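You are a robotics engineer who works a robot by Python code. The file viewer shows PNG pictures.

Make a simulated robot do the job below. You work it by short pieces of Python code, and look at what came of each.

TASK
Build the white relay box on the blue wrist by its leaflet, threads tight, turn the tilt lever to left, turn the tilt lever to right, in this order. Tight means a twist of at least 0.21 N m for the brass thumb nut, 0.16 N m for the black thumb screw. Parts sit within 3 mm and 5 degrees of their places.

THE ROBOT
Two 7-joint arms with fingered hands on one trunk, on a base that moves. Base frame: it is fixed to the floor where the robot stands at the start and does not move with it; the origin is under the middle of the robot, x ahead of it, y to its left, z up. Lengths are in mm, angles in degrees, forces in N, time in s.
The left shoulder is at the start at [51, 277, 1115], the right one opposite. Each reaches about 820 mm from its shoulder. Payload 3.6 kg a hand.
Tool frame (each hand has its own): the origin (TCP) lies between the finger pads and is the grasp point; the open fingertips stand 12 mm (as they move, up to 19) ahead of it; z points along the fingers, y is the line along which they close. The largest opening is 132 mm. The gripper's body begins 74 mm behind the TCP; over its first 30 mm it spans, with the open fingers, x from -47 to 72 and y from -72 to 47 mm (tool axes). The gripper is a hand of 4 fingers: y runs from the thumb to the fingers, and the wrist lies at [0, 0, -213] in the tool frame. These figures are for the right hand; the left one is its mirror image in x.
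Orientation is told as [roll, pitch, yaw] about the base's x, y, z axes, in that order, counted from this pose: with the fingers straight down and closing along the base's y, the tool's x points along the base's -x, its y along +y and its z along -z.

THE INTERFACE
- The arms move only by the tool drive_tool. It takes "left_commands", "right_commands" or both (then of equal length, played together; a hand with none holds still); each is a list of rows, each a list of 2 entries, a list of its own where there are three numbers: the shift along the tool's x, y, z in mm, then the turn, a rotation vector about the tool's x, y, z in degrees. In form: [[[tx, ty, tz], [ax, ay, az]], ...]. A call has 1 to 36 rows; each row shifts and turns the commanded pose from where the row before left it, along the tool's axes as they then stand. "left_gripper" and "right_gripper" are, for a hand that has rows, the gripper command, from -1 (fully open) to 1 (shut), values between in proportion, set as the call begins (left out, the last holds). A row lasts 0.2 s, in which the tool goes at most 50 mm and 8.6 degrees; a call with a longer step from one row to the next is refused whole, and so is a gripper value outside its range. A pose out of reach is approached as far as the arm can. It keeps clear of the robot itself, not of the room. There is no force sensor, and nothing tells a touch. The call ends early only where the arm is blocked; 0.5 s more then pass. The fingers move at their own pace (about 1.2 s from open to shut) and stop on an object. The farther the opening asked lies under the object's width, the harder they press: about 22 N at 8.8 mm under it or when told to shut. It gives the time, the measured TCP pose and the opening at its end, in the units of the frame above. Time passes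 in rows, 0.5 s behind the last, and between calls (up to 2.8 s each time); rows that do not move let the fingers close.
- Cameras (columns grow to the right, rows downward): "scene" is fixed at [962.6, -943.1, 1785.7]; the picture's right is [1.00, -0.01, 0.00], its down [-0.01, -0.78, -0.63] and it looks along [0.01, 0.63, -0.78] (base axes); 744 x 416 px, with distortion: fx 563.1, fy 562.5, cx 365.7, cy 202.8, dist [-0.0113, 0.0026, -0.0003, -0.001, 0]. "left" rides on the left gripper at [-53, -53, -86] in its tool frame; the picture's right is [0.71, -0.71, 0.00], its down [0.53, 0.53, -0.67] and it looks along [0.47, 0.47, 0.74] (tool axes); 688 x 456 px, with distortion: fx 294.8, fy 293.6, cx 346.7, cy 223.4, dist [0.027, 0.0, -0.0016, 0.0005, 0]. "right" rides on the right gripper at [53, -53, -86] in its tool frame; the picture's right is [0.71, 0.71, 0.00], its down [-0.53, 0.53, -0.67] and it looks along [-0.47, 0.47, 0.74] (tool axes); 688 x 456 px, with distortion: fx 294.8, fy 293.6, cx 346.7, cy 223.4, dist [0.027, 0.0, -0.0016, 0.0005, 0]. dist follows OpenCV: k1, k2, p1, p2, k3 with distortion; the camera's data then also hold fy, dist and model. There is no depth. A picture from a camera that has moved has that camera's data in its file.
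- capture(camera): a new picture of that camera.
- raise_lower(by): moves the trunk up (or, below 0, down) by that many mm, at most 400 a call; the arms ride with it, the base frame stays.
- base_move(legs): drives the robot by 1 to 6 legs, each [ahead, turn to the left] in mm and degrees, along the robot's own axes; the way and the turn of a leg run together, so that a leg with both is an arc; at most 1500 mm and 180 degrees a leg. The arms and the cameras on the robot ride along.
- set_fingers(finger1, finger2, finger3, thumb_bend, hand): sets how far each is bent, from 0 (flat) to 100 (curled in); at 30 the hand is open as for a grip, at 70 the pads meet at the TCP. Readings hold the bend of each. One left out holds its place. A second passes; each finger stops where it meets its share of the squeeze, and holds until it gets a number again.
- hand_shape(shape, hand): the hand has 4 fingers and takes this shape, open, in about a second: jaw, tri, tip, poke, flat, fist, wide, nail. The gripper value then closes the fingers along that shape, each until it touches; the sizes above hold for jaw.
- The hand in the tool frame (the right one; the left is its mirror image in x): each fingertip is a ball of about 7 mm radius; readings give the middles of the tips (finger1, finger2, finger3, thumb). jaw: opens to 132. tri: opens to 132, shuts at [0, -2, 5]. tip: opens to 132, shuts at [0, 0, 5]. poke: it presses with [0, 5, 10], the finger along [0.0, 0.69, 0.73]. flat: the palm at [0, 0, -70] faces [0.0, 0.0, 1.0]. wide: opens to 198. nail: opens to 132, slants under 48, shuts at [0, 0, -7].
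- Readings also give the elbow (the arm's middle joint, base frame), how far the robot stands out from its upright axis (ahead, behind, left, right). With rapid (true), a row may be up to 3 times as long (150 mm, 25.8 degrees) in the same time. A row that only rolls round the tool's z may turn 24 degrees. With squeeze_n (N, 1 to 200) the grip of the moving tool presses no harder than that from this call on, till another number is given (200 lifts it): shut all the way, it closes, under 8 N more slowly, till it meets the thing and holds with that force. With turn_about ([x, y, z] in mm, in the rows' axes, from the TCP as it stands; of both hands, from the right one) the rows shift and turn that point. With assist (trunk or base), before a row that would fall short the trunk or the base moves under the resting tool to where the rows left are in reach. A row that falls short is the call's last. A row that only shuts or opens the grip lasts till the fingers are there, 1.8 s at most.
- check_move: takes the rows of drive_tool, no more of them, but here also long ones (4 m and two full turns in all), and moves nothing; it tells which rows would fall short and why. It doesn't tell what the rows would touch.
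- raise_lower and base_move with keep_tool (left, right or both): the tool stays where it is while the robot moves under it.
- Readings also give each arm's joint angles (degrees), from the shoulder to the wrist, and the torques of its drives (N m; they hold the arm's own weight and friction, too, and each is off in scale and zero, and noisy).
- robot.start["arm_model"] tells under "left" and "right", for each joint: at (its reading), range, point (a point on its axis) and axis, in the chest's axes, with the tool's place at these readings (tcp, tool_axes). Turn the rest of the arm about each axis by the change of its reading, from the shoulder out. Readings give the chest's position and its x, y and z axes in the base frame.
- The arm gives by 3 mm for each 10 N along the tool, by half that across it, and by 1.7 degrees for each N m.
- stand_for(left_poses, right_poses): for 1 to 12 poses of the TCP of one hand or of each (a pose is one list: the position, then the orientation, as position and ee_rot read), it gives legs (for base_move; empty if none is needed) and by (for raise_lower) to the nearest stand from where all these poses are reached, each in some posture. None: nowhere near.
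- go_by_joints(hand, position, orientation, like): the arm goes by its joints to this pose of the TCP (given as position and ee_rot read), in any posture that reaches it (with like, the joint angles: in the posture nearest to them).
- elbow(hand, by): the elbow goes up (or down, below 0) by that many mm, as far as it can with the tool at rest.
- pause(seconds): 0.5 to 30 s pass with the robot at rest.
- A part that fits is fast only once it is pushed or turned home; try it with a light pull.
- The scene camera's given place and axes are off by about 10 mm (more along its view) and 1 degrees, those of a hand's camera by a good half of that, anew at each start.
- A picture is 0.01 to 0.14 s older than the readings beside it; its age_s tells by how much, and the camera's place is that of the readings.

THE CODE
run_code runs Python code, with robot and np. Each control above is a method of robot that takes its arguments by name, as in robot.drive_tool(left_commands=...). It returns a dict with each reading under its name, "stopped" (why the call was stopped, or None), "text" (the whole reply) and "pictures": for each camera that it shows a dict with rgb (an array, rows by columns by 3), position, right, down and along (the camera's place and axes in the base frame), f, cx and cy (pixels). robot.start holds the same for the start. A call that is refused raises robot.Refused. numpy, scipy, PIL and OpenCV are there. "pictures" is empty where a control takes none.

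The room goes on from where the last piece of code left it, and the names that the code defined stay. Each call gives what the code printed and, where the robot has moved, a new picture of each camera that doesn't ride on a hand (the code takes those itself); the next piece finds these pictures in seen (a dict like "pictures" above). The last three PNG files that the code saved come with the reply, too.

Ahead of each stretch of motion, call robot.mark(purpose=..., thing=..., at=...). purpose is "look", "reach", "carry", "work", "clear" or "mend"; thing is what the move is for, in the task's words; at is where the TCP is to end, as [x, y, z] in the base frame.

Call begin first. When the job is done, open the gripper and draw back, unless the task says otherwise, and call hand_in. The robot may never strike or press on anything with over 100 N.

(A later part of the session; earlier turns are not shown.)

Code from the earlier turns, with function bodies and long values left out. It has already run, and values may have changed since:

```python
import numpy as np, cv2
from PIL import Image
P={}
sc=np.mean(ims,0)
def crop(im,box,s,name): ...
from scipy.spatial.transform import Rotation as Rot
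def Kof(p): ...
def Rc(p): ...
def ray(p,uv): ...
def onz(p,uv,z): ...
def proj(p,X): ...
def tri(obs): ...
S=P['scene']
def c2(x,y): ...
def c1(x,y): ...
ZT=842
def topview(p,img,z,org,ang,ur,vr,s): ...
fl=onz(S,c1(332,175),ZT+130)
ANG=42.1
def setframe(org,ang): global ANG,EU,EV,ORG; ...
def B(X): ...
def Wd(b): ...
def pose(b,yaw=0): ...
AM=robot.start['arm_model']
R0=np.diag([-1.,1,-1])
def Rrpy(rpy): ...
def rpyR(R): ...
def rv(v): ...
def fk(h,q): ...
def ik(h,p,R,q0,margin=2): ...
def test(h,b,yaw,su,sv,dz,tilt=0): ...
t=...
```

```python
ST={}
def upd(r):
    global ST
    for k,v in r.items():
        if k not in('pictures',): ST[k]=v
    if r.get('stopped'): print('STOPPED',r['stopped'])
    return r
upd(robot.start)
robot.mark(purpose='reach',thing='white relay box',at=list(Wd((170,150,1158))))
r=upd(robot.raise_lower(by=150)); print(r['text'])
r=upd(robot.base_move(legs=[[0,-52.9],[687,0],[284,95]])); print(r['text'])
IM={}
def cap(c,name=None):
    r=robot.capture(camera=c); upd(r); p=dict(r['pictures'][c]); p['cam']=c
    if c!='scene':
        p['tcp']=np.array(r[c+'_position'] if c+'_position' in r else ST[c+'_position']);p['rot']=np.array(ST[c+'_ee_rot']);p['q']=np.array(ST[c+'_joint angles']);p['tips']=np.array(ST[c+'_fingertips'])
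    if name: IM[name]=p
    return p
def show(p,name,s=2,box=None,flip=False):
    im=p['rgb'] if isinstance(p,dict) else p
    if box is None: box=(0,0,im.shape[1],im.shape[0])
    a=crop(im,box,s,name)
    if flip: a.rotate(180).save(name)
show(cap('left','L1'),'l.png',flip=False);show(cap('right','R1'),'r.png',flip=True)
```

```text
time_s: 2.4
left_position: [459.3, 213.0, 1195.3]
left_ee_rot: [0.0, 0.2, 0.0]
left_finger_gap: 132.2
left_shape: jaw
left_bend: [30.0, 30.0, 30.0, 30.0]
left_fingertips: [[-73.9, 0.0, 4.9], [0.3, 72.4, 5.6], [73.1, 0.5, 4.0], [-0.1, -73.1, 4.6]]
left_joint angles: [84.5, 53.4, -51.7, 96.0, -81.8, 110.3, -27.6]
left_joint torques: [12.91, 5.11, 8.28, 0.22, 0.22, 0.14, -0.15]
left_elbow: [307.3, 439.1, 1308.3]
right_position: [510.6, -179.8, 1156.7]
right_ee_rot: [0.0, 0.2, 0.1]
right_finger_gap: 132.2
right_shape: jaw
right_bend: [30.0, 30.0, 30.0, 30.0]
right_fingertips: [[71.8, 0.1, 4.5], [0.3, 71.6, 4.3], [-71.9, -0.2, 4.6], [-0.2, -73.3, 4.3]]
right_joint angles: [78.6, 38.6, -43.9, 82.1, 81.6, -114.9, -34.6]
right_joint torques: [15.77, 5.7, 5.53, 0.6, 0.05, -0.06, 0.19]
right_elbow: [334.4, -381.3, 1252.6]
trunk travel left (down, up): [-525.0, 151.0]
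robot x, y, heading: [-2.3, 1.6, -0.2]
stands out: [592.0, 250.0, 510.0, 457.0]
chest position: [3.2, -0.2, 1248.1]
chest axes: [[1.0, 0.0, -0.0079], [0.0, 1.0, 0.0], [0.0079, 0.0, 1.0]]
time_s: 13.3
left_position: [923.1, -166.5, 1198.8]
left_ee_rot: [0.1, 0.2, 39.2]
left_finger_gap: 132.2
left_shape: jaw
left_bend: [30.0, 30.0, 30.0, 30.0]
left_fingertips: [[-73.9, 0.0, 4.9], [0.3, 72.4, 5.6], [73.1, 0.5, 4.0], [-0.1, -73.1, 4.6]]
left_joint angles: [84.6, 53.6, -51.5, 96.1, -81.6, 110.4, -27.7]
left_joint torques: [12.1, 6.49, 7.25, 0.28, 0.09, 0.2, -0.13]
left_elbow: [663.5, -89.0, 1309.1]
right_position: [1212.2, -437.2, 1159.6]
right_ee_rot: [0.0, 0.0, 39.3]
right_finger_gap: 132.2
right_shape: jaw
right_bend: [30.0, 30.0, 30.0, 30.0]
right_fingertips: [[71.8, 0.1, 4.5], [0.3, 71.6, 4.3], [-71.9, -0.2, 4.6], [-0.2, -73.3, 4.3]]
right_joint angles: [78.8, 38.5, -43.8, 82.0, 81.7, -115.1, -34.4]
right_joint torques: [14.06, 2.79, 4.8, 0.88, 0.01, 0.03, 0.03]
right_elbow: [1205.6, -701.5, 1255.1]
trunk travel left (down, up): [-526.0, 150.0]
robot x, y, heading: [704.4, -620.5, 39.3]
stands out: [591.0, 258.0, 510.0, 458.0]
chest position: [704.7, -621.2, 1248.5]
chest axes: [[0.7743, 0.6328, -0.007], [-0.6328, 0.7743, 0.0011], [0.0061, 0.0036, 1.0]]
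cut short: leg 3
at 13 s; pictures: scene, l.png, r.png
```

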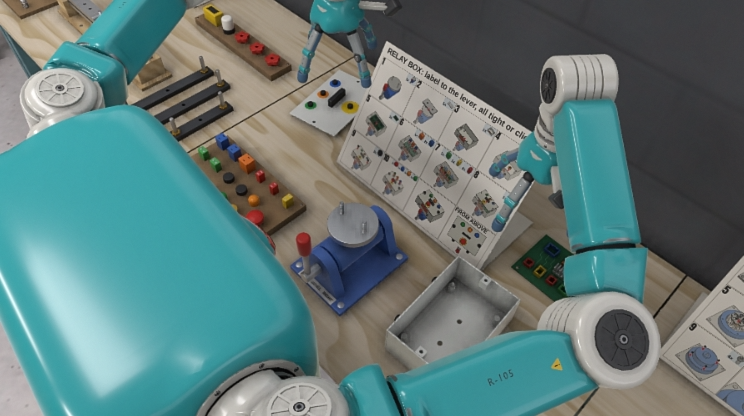

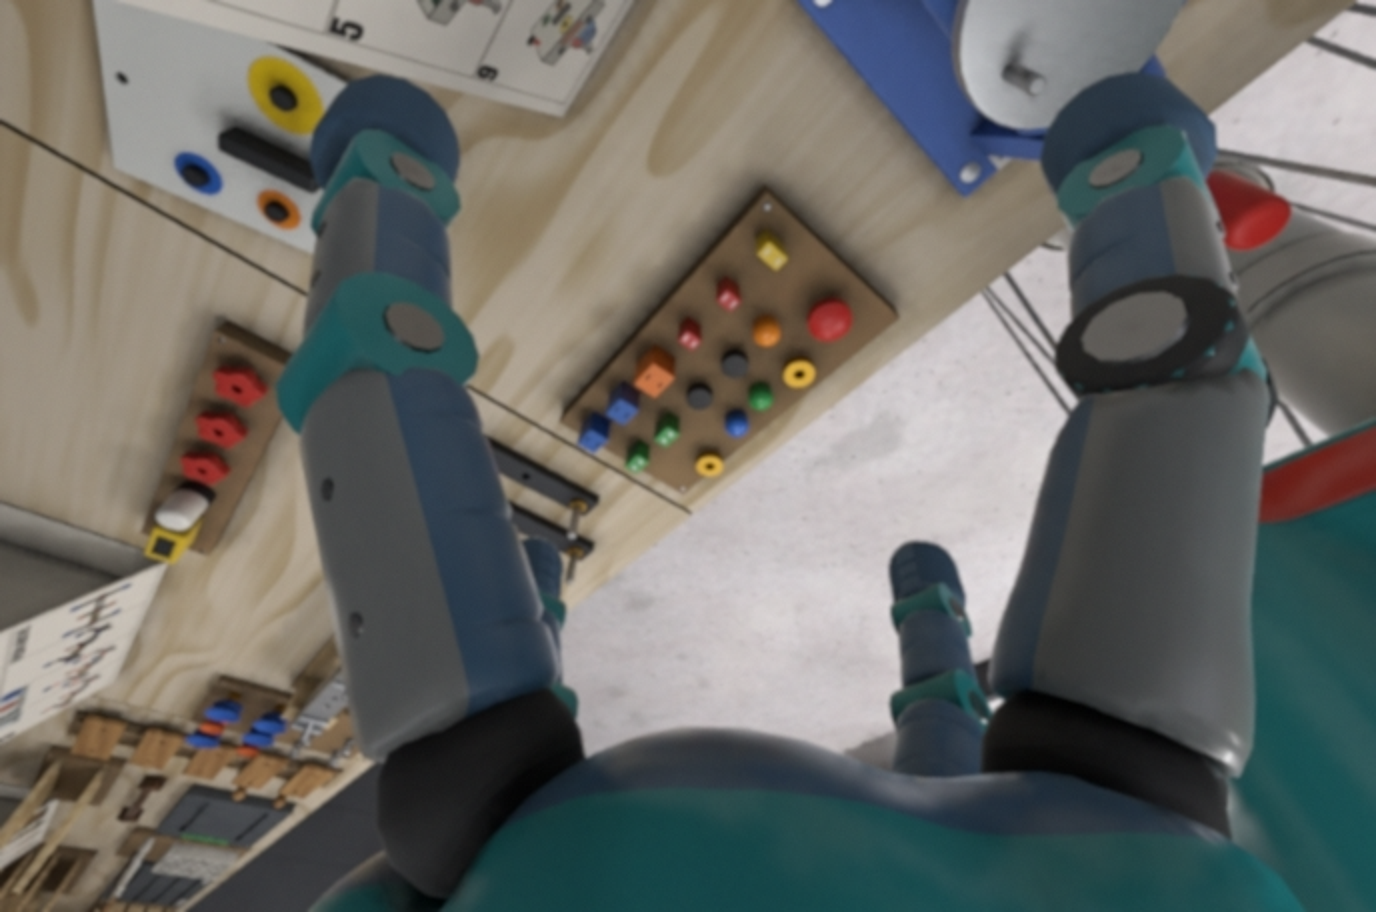

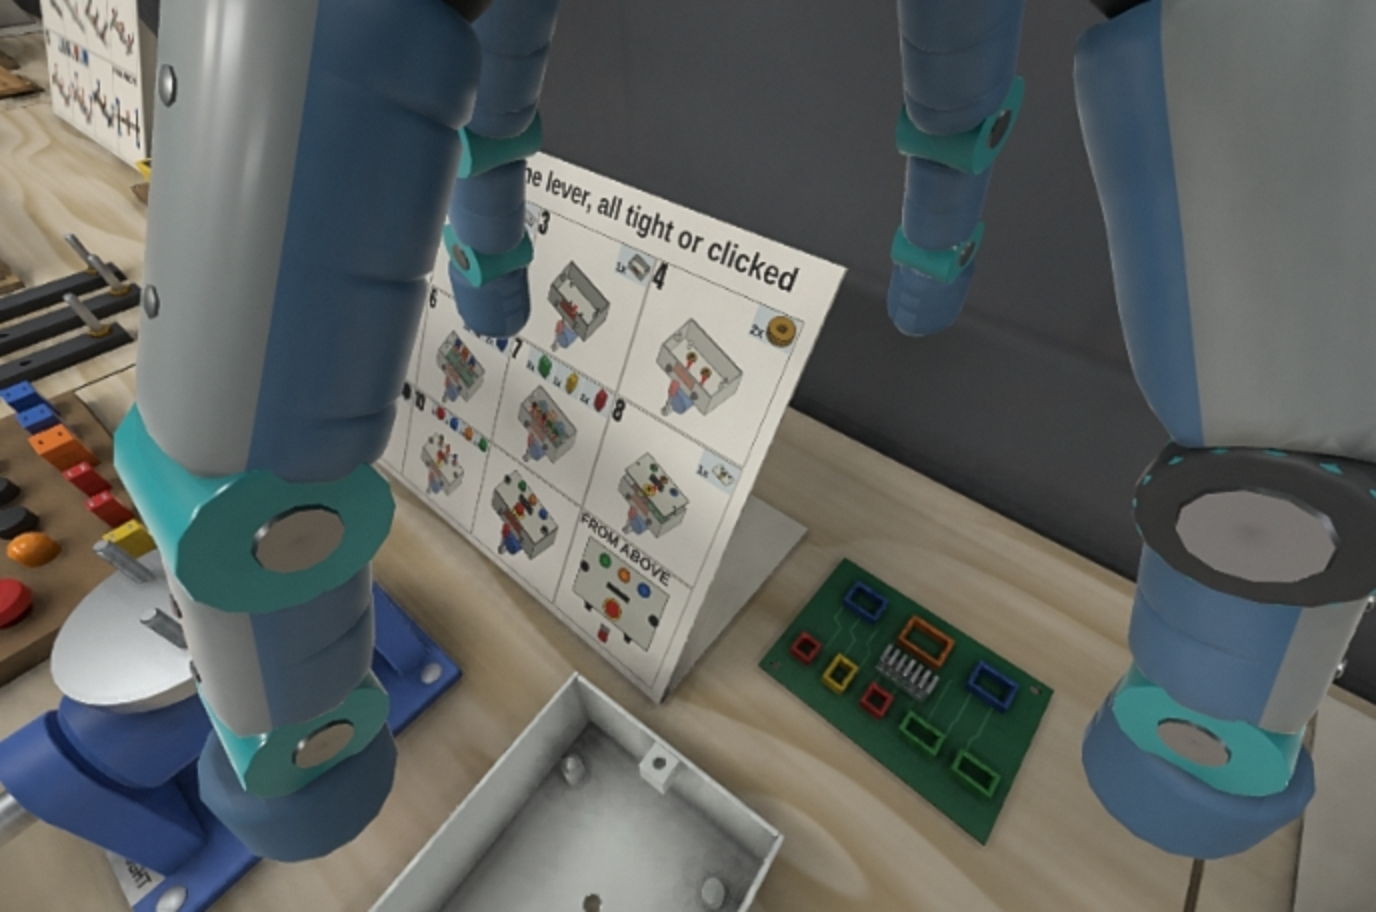

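```python
from scipy.spatial.transform import Slerp
print(B([*ST['robot x, y, heading'][:2],0]))
def meas(h): return np.array(ST[h+'_position'],float),Rrpy(ST[h+'_ee_rot'])
CMD={h:meas(h) for h in('left','right')}
def RB():
    return np.array([EU,EV,[0,0,1.]]).T   # bench -> world
def Ry(yaw,tilt=(0,0)):
    # yaw relative to the bench; tilt = rotation vector (deg) about bench u,v
    return rv(RB()@np.radians([tilt[0],tilt[1],0]))@Rrpy([0,0,ANG+yaw])
def yawof(R): return (rpyR(R)[2]-ANG+180)%360-180
def path(p0,R0_,wps,v=45,w=8.3,ease=True):
    # wps: list of (p,R[,v]) in world; returns list of poses, one for each row
    out=[];p,R=p0,R0_
    for wp in wps:
        p1,R1=np.array(wp[0],float),wp[1]; vv=wp[2] if len(wp)>2 else v
        a=Rot.from_matrix(R.T@R1).as_rotvec()
        n=max(1,int(np.ceil(max(np.linalg.norm(p1-p)/vv,np.degrees(np.linalg.norm(a))/w)-1e-6)))
        for i in range(1,n+1): out.append((p+(p1-p)*i/n,R@rv(a*i/n)))
        p,R=p1,R1
    return out
def torows(p,R,poses):
    rows=[]
    for p1,R1 in poses:
        rows.append([[float(x) for x in R.T@(p1-p)],[float(x) for x in np.degrees(Rot.from_matrix(R.T@R1).as_rotvec())]]);p,R=p1,R1
    return rows
Z=[[0,0,0],[0,0,0]]
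def rep(h):
    p,R=meas(h);pc,Rc_=CMD[h]
    print(h,'B',B(p),'yaw %.1f'%yawof(R),'err',RB().T@(p-pc),'rot',np.degrees(RB().T@Rot.from_matrix(R@Rc_.T).as_rotvec()),'gap',ST[h+'_finger_gap'],'q',np.array(ST[h+'_joint angles']).round())
def go(h,wps,grip=None,v=45,w=8.3,hold=0,pre=0,check=False,quiet=False,**kw):
    wps=[(Wd(x[0]),x[1] if isinstance(x[1],np.ndarray) else (CMD[h][1] if x[1] is None else Ry(x[1])),*x[2:]) for x in wps]
    poses=[CMD[h]]*pre+path(*CMD[h],wps,v,w)
    poses+= [poses[-1] if poses else CMD[h]]*hold
    rows=torows(*CMD[h],poses)
    if check:
        r=robot.check_move(**{h+'_commands':rows[:36]});print(len(rows),r['text']);return r
    for i in range(0,len(rows),36):
        a={h+'_commands':rows[i:i+36]}
        if grip is not None and i==0:a[h+'_gripper']=float(grip)
        r=upd(robot.drive_tool(**a,**kw))
        CMD[h]=poses[min(i+36,len(poses))-1]
        ex=[l for l in r['text'].split('\n') if not l.startswith(('left_','right_','time_s','trunk','robot x','stands','chest'))]
        if ex: print('\n'.join(ex))
        if r.get('stopped'): break
    if not quiet: rep(h)
    return r
print(B(CMD['right'][0]),B(CMD['left'][0]))
wp=[((395,-95,1090),0)]
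go('right',wp,check=True)
robot.mark(purpose='look',thing='plate of leaflet step 2',at=list(Wd(wp[-1][0])))
r=go('right',wp)
show(cap('right','R2'),'r.png',flip=True)
```

```text
[  51.7 -364.2    0. ]
[ 256.1  135.5 1159.6] [-138.6  102.4 1198.8]
7 every row is in reach
right fingertips at the last pose, as now bent (base frame): [[1080.0, -742.0, 1086.0], [1085.0, -640.0, 1086.0], [1186.0, -646.0, 1086.0], [1182.0, -748.0, 1086.0]]
right joints allow a turn about the tool's z of: [200.0, -140.0]
right B [ 394.3  -94.2 1090.7] yaw 0.0 err [-0.7  0.8  0.7] rot [ 0.  -0.1 -0. ] gap 132.3 q [ 61.  94. -51. 141. 102. -87. -30.]
at 16 s; pictures: scene, r.png
```

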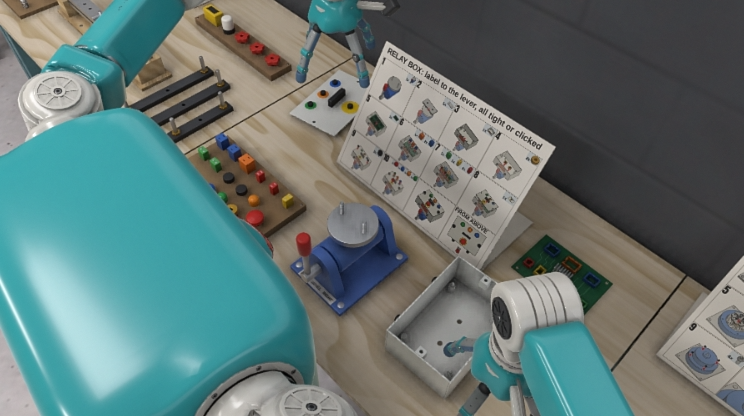

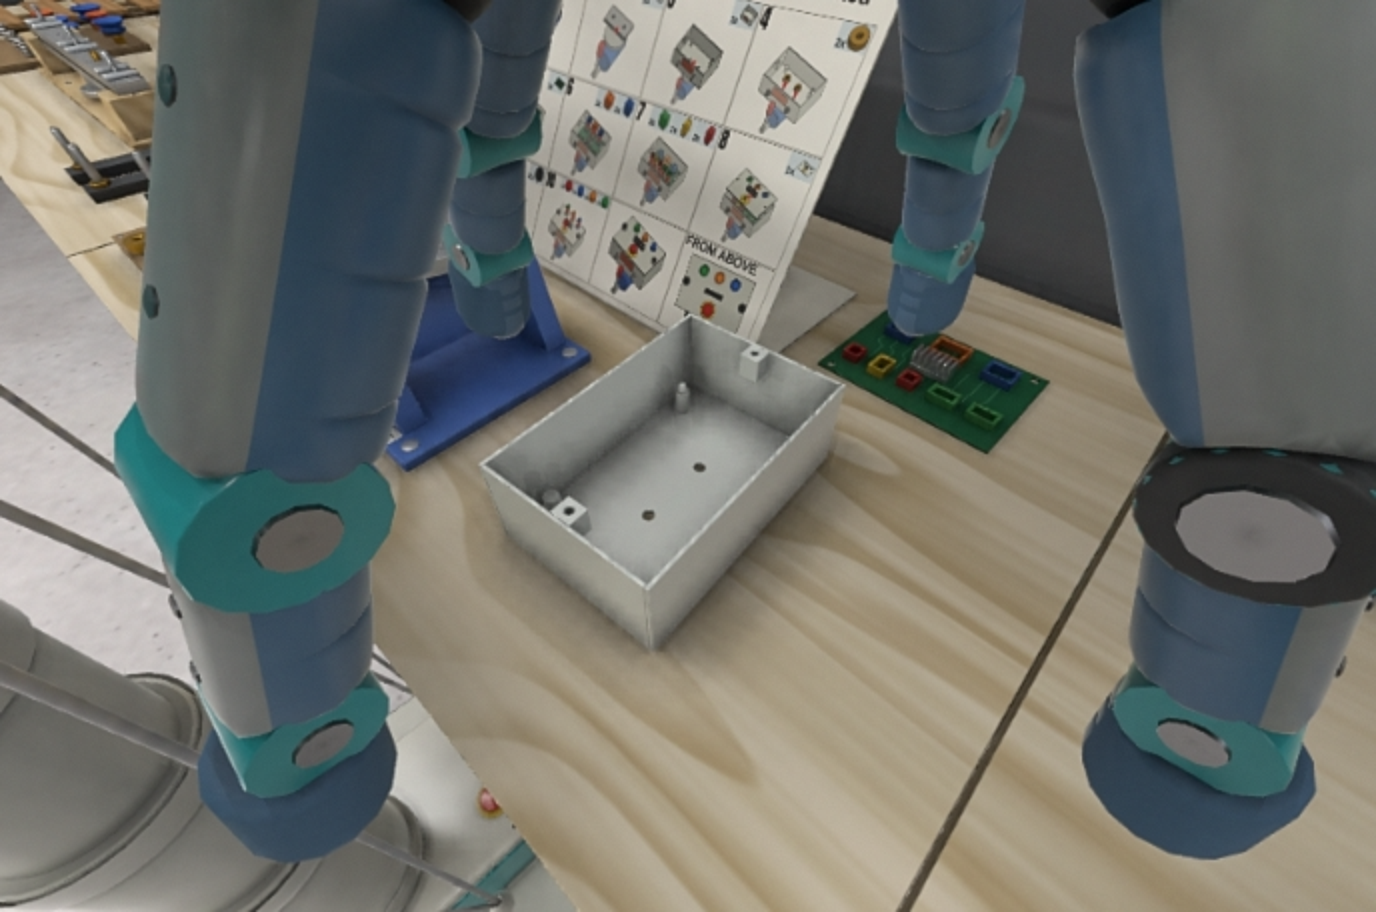

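```python
def avg(c,n=6,name=None):
    ps=[cap(c) for i in range(n)];p=ps[-1];p['rgb']=np.mean([q['rgb'].astype(np.float32) for q in ps],0)
    if name:IM[name]=p
    return p
p=avg('right',8,'R2')
a=p['rgb'][::-1,::-1]
g=a.mean(2)
crop(((a-90)*2.2),(230,145,435,335),6,'c1.png')
crop(IM['R1']['rgb'][::-1,::-1],(255,90,415,220),8,'c2.png')
crop(a,(270,0,450,80),8,'c3.png')
```

```text
at 16 s; pictures: c1.png, c2.png, c3.png
```

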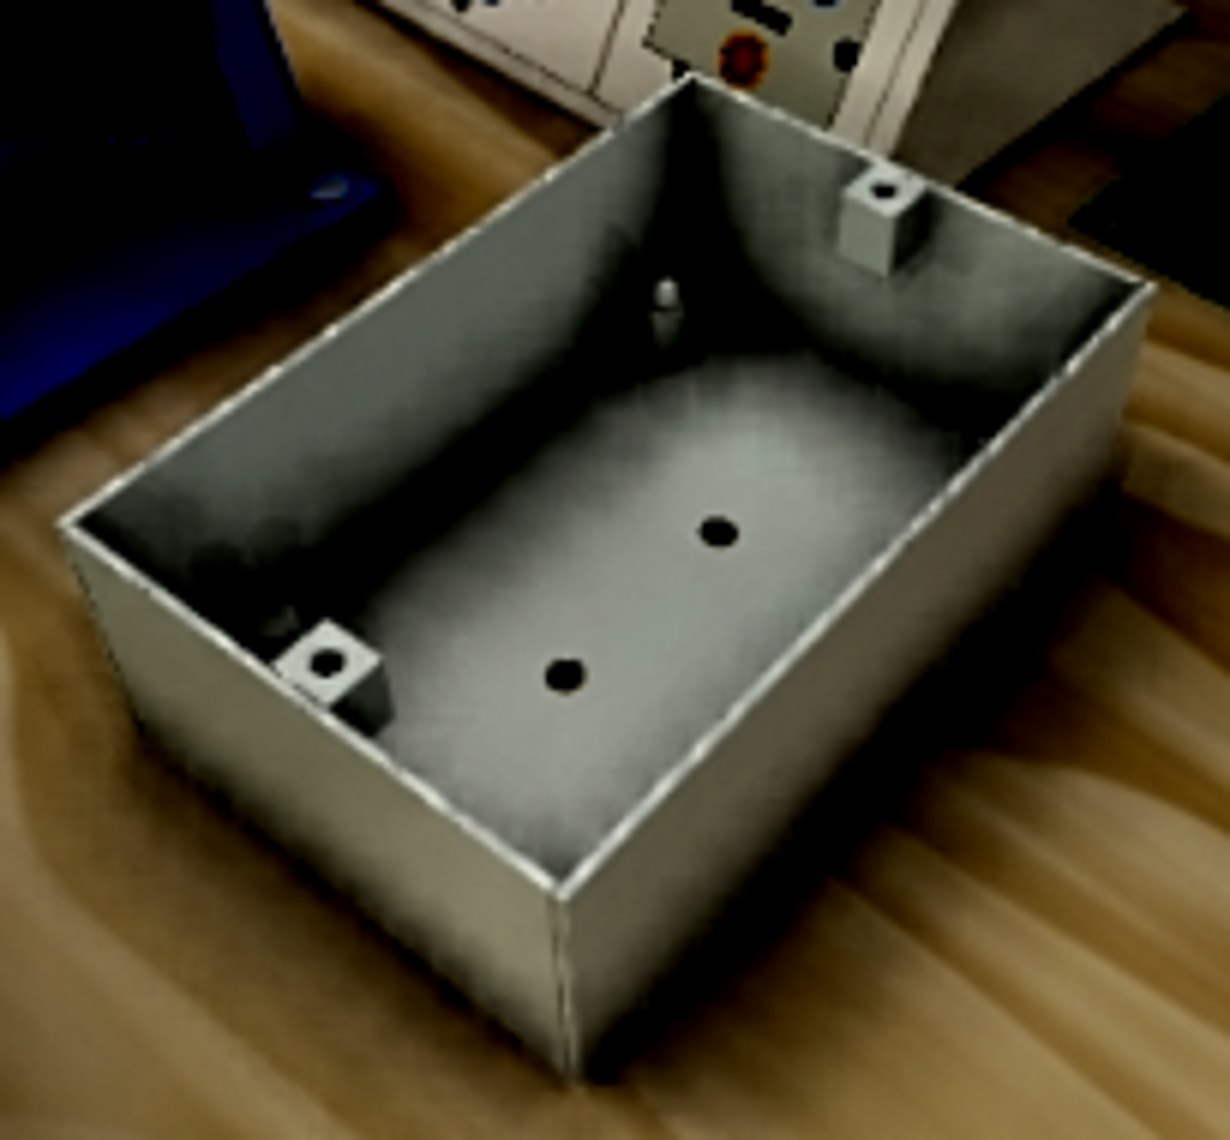

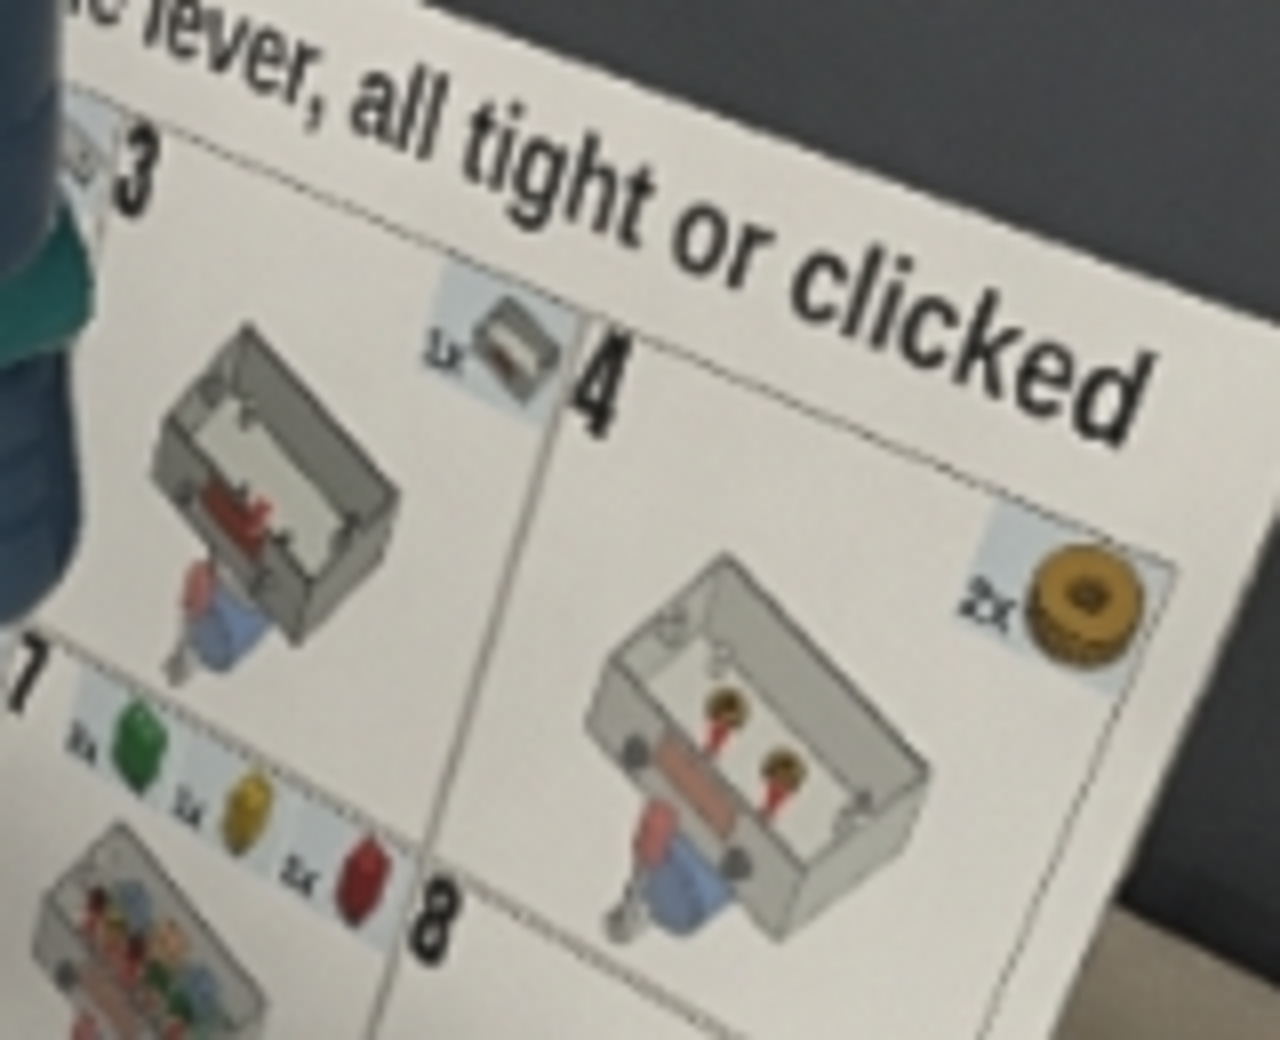

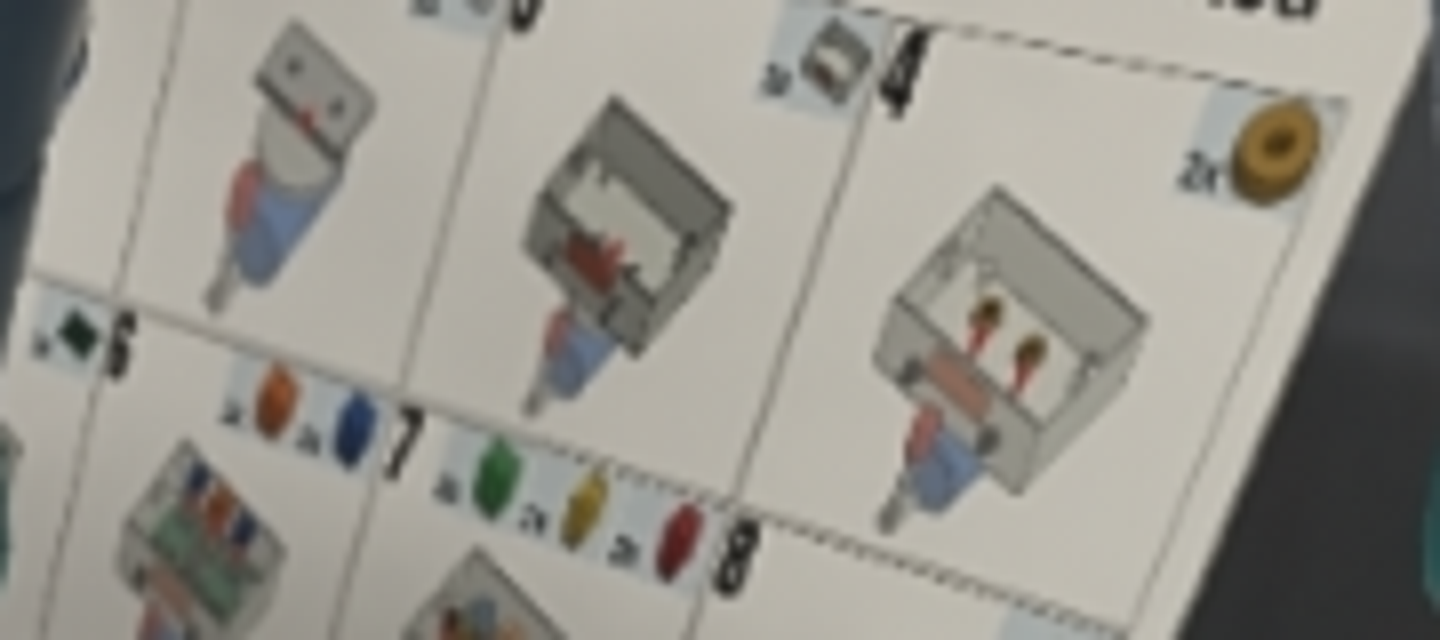

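```python
IM['R0']=P['right'];IM['L0']=P['left']
def topv(p,z,ur,vr,s):
    us=np.arange(ur[0],ur[1],1/s); vs=np.arange(vr[1],vr[0],-1/s)
    U,V=np.meshgrid(us,vs);X=Wd(np.stack([U,V,U*0+z],-1)).reshape(-1,3)
    Y=(X-p['position'])@Rc(p);x=Y[:,0]/Y[:,2];y=Y[:,1]/Y[:,2];r2=x*x+y*y;k1,k2,p1,p2,k3=p['dist']
    xd=x*(1+k1*r2+k2*r2*r2)+2*p1*x*y+p2*(r2+2*x*x);yd=y*(1+k1*r2+k2*r2*r2)+p1*(r2+2*y*y)+2*p2*x*y
    mx=np.where(Y[:,2]>1,xd*p['f']+p['cx'],-9).reshape(U.shape).astype(np.float32);my=(yd*p['fy']+p['cy']).reshape(U.shape).astype(np.float32)
    return cv2.remap(np.asarray(p['rgb'],np.float32),mx.clip(-99,9999),my.clip(-99,9999),cv2.INTER_CUBIC).clip(0,255).astype(np.uint8)
ts=[topv(IM[k],ZT,(-600,600),(-220,520),0.7) for k in('R0','L1','R1','R2')]
Image.fromarray(np.vstack([np.hstack(ts[:2]),np.hstack(ts[2:])])).save('top.png')
```

```text
at 16 s; pictures: top.png
```

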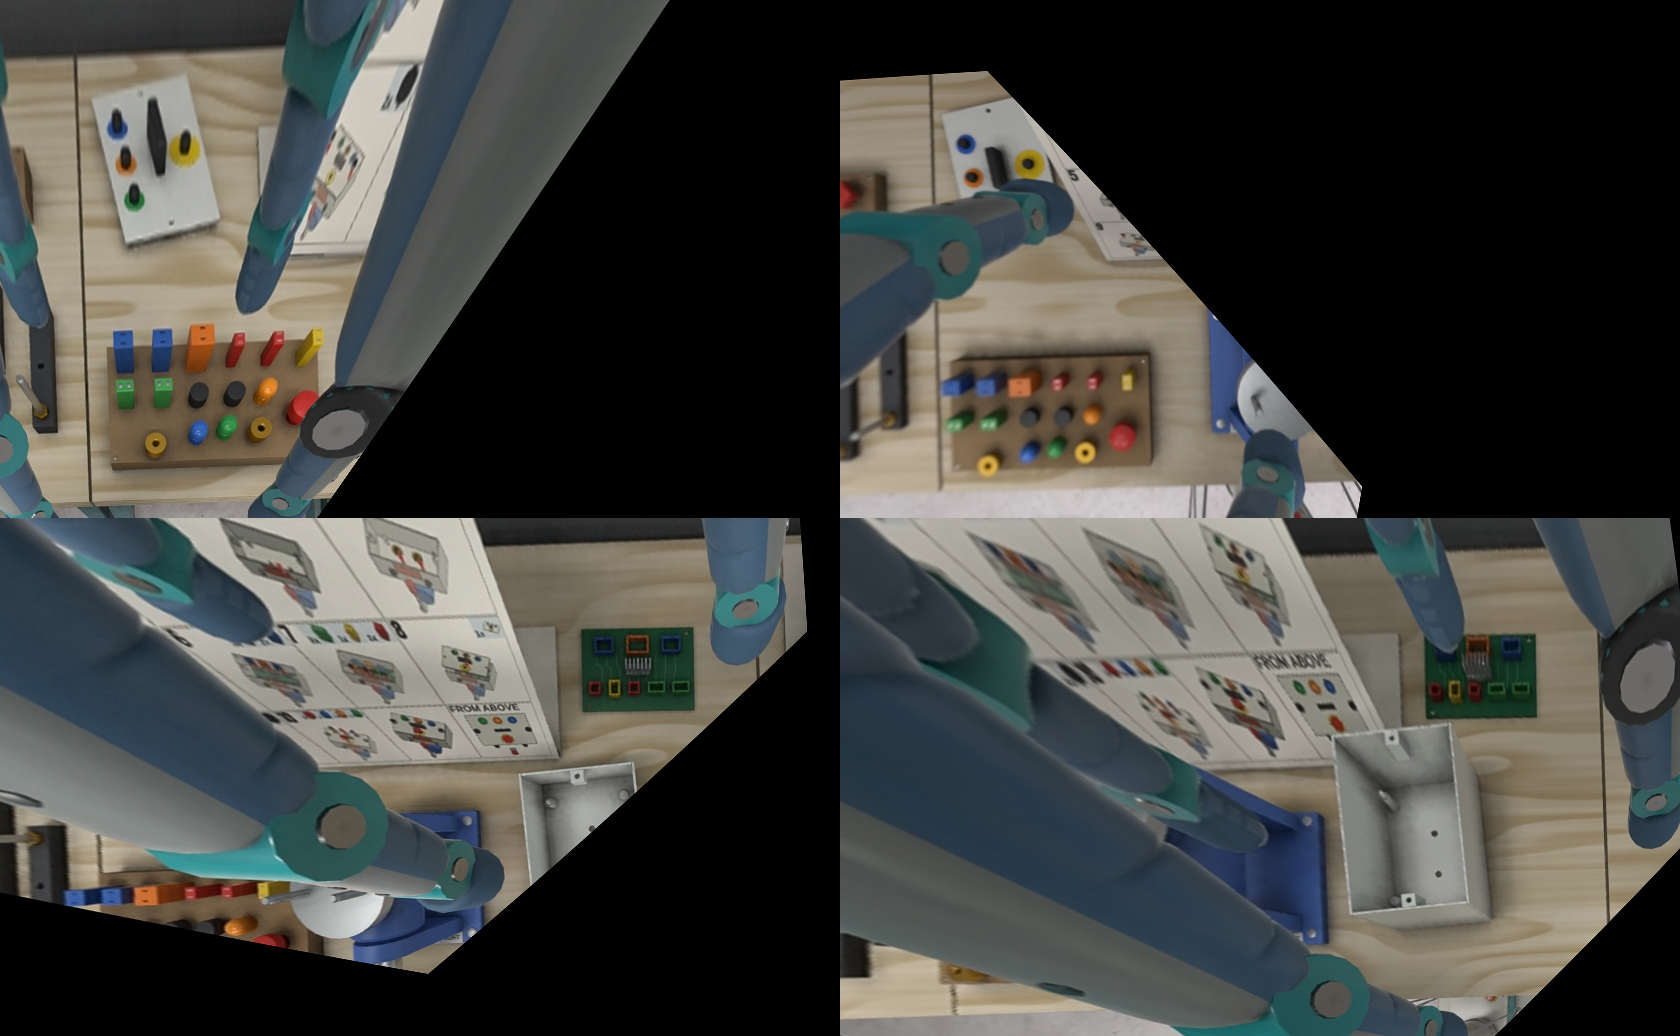

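```python
wp=[((365,190,1030),45)]
go('right',wp,check=True)
robot.mark(purpose='look',thing='plate of leaflet step 2',at=list(Wd(wp[-1][0])))
r=go('right',wp)
show(avg('right',4,'R3'),'r.png',flip=True)
```

```text
7 every row is in reach
right fingertips at the last pose, as now bent (base frame): [[1321.0, -553.0, 1026.0], [1253.0, -477.0, 1026.0], [1328.0, -409.0, 1026.0], [1397.0, -485.0, 1026.0]]
right joints allow a turn about the tool's z of: [280.0, -60.0]
right B [ 363.   189.  1031.6] yaw 44.8 err [-2.  -1.   1.6] rot [-0.1  0.  -0.2] gap 132.3 q [  74.   47.  -61.   68.   83.  -93. -103.]
at 18 s; pictures: scene, r.png
```

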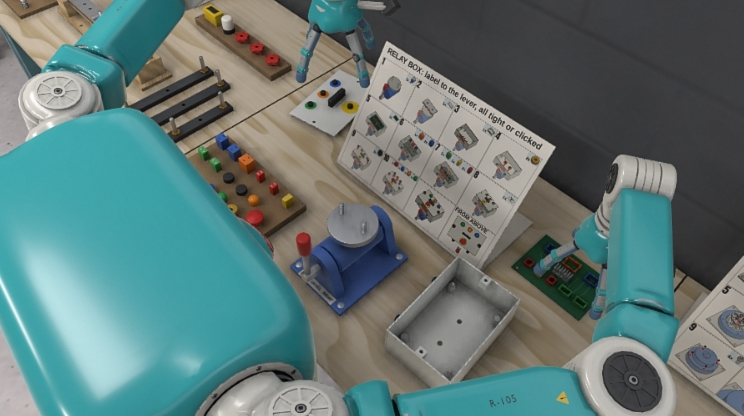

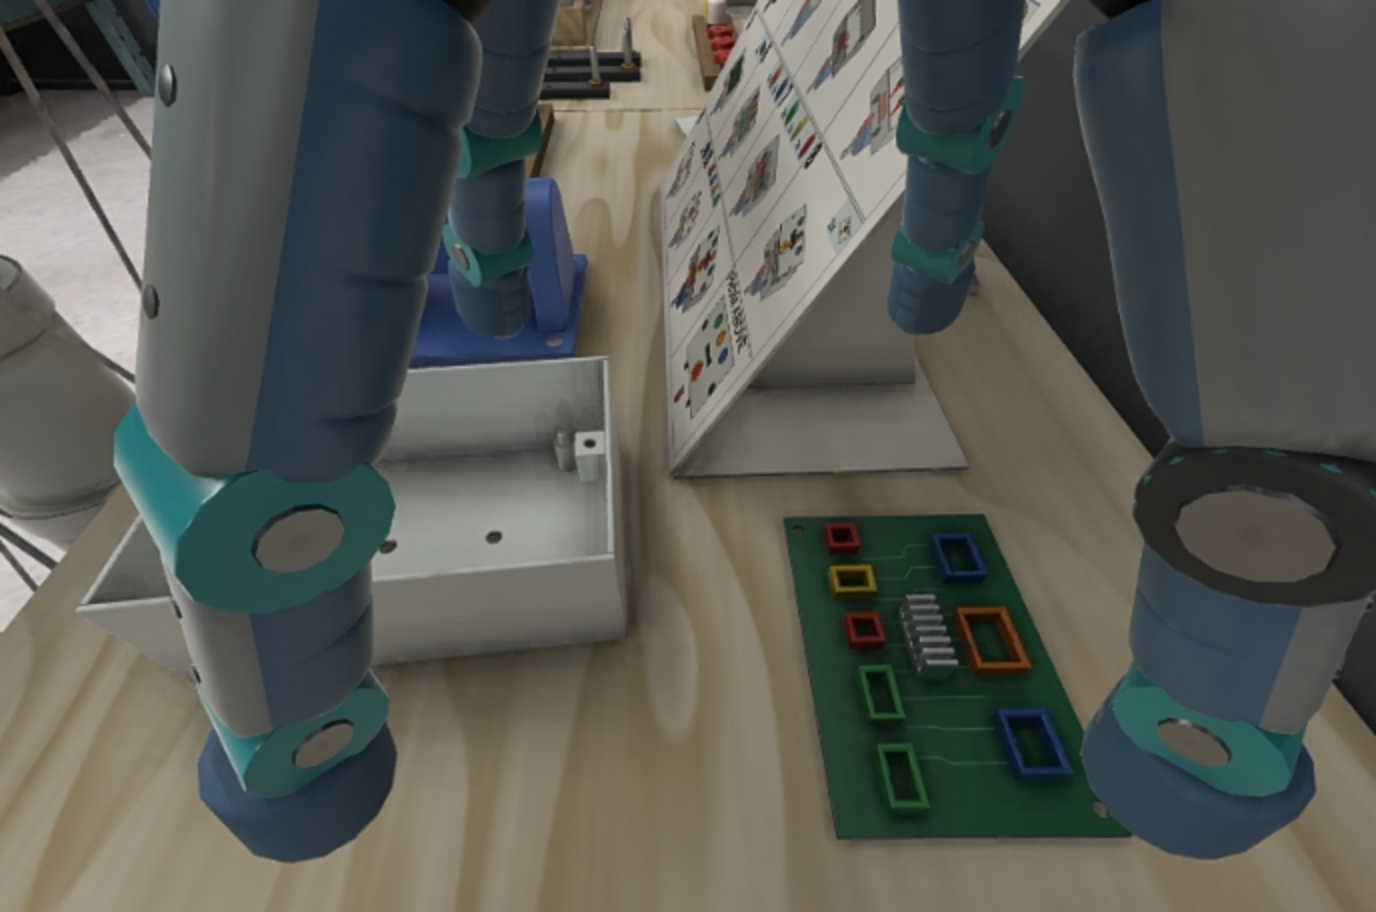

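```python
p=IM['R3'];a=p['rgb'][::-1,::-1]
crop(a*1.5,(430,90,530,190),10,'c1.png')
def fl(x,y,s=2): return (687-((x+.5)/s-.5),455-((y+.5)/s-.5))
for uv in [(978,293),(972,262),(990,248),(966,467),(914,382),(673,473)]: print(B(onz(p,fl(*uv),ZT)))
```

```text
[ -4.2 440.  842. ]
[-54.9 451.7 842. ]
[-79.7 476.3 842. ]
[192.8 366.3 842. ]
[111. 356. 842.]
[197.1 183.9 842. ]
at 18 s; pictures: c1.png
```

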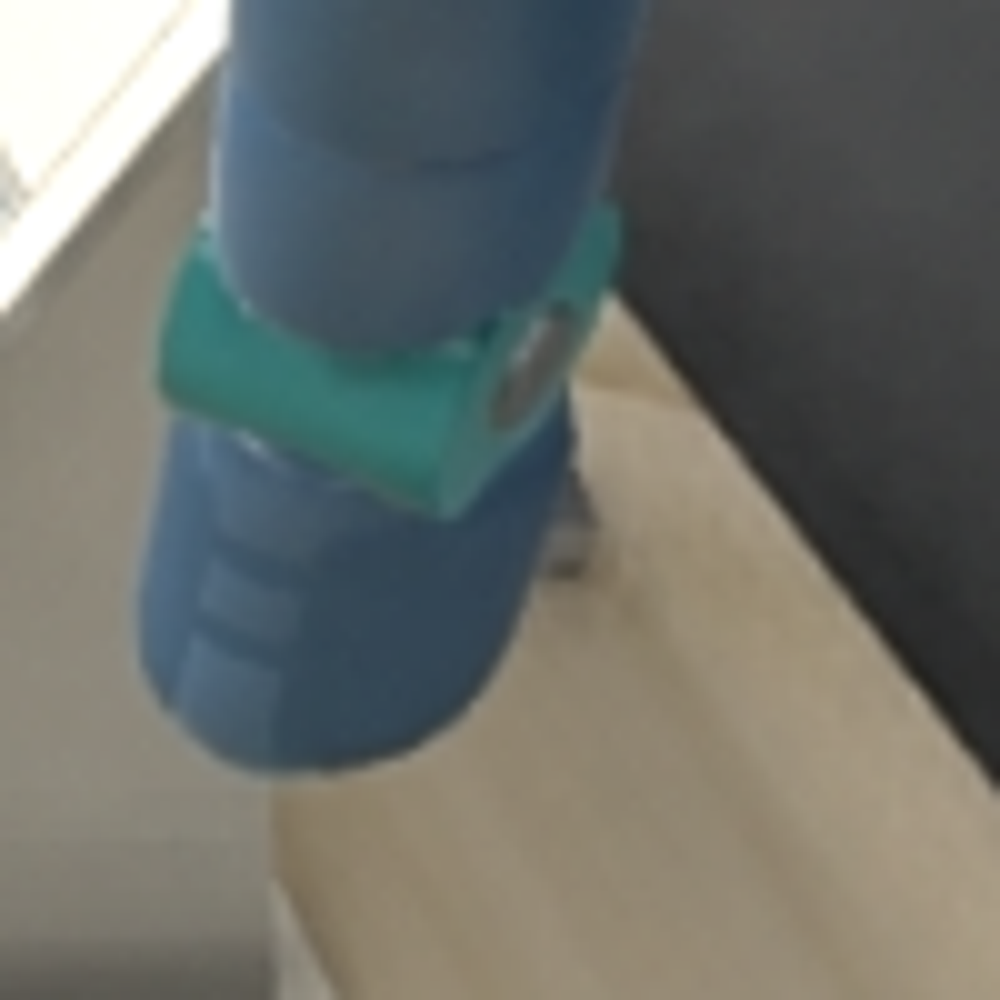

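```python
R1,R2,R3=IM['R1'],IM['R2'],IM['R3']
print('leaf TR',[B(x) if i==0 else x for i,x in enumerate(tri([(R1,fl(847,268)),(S,(555,146.5))]))])
print('leaf BR',[B(x) if i==0 else x for i,x in enumerate(tri([(R1,fl(661,702)),(R3,fl(673,475))]))])
print('foot BR',[B(x) if i==0 else x for i,x in enumerate(tri([(R1,fl(807,531)),(R3,fl(967,468)),(R2,fl(857,297))]))])
for n,o in [('pcbFL',[(R1,fl(759,664)),(R2,fl(818,363)),(R3,fl(783,516))]),('pcbFR',[(R1,fl(987,843)),(R2,fl(989,452)),(R3,fl(836,838))]),('boxBL',[(R1,fl(577,675)),(R2,fl(691,314)),(R3,fl(608,357))]),('boxBR',[(R1,fl(783,833)),(R2,fl(845,384)),(R3,fl(613,558))]),('hole',[(R1,fl(592,902)),(R2,fl(699,467)),(R3,fl(493,537))])]:
    X,e=tri(o);print(n,B(X),e)
CAMT={'right':(np.array([53,-53,-86.]),np.array([[.7071,.7071,0],[-.5265,.5265,-.6675],[-.472,.472,.7446]]).T),'left':(np.array([-53,-53,-86.]),np.array([[.7071,-.7071,0],[.5265,.5265,-.6675],[.472,.472,.7446]]).T)}
def chest(): return np.array(ST['chest position']),np.array(ST['chest axes']).T
def ikw(h,p,R,q0=None,ch=None):
    c,C=ch or chest();q,e=ik(h,C.T@(p-c),C.T@R,ST[h+'_joint angles'] if q0 is None else q0)
    pts=fk(h,q)[2]@C.T+c
    return q,e,B(pts)
print('shoulder',ikw('right',*CMD['right'])[2])
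for tu,tv,yw,b in [(30,20,45,(300,320,985)),(35,15,45,(310,340,990)),(40,10,45,(310,350,1000))]:
    R=Ry(yw,(tu,tv));p=Wd(b);q,e,pts=ikw('right',p,R)
    cp=p+R@CAMT['right'][0];cr=R@CAMT['right'][1]
    pp=dict(R3);pp.update(position=cp,right=cr[:,0],down=cr[:,1],along=cr[:,2])
    print(q.round(),round(e,1),'cam',B(cp),'plate px',proj(pp,Wd([[-5,440,845],[-110,385,845]])).round().tolist(),'tips',B(p+np.array(ST['right_fingertips'])@R.T).round().tolist(),'elbow',pts[3],'wrist',pts[5])
```

```text
leaf TR [array([ 197.1,  298. , 1110.5]), [7.8, 7.8]]
leaf BR [array([197.7, 182.2, 839.3]), [2.0, 2.0]]
foot BR [array([189.4, 370.9, 831.1]), [0.6, 4.2, 3.6]]
pcbFL [229.3 248.3 833.8] [1.4, 2.8, 4.0]
pcbFR [392.1 251.2 833.6] [2.1, 2.3, 3.6]
boxBL [166.7 144.5 904.7] [2.8, 1.4, 4.0]
boxBR [302.9 159.1 905.2] [1.3, 1.6, 2.7]
hole [241.2  77.9 832. ] [1.9, 1.6, 3.3]
shoulder [[ 266.2 -355.  1245.1]
 [ 330.8 -338.9 1258.7]
 [ 385.7 -263.7 1249.9]
 [ 490.5  -70.6 1232.1]
 [ 467.    23.2 1233.1]
 [ 364.9  190.  1242.8]
 [ 365.   189.9 1187.9]]
[  66.   35.  -53.   52.   78.  -54. -116.] 0.1 cam [ 398.6  284.5 1030.1] plate px [[341.0, 216.0], [373.0, 256.0]] tips [[342.0, 283.0, 940.0], [247.0, 274.0, 973.0], [255.0, 362.0, 1023.0], [352.0, 372.0, 990.0]] elbow [ 449.8  -62.1 1172.8] wrist [ 369.4  215.6 1157.1]
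[  67.   35.  -55.   50.   72.  -50. -113.] 0.2 cam [ 403.4  297.  1039.5] plate px [[362.0, 241.0], [389.0, 284.0]] tips [[354.0, 305.0, 945.0], [256.0, 297.0, 970.0], [264.0, 381.0, 1028.0], [363.0, 389.0, 1004.0]] elbow [ 443.2  -58.  1177.3] wrist [ 361.6  219.1 1157.5]
[  68.   35.  -58.   54.   63.  -47. -105.] 0.3 cam [ 397.6  299.4 1052.7] plate px [[377.0, 259.0], [401.0, 307.0]] tips [[356.0, 317.0, 956.0], [257.0, 311.0, 972.0], [262.0, 389.0, 1037.0], [363.0, 396.0, 1022.0]] elbow [ 444.   -57.1 1181.5] wrist [ 343.9  213.7 1160. ]
at 18 s; pictures: none, as the robot has not moved
```

```python
wp=[((315,345,990),Ry(45,(35,15)))]
go('right',wp,check=True)
robot.mark(purpose='look',thing='plate of leaflet step 2',at=list(Wd(wp[-1][0])))
r=go('right',wp,v=35)
p=avg('right',6,'R4')
show(p,'r.png',flip=True)
crop(p['rgb'][::-1,::-1]*1.3,(270,160,380,250),10,'c1.png')
```

```text
5 every row is in reach
right fingertips at the last pose, as now bent (base frame): [[1409.0, -396.0, 945.0], [1338.0, -328.0, 970.0], [1405.0, -278.0, 1028.0], [1478.0, -346.0, 1003.0]]
right joints allow a turn about the tool's z of: [300.0, -50.0]
right B [315.1 343.8 991.2] yaw 49.9 err [ 0.1 -1.2  1.2] rot [-0.2  0.2 -0.1] gap 132.3 q [  67.   34.  -54.   48.   73.  -50. -116.]
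at 20 s; pictures: scene, r.png, c1.png
```

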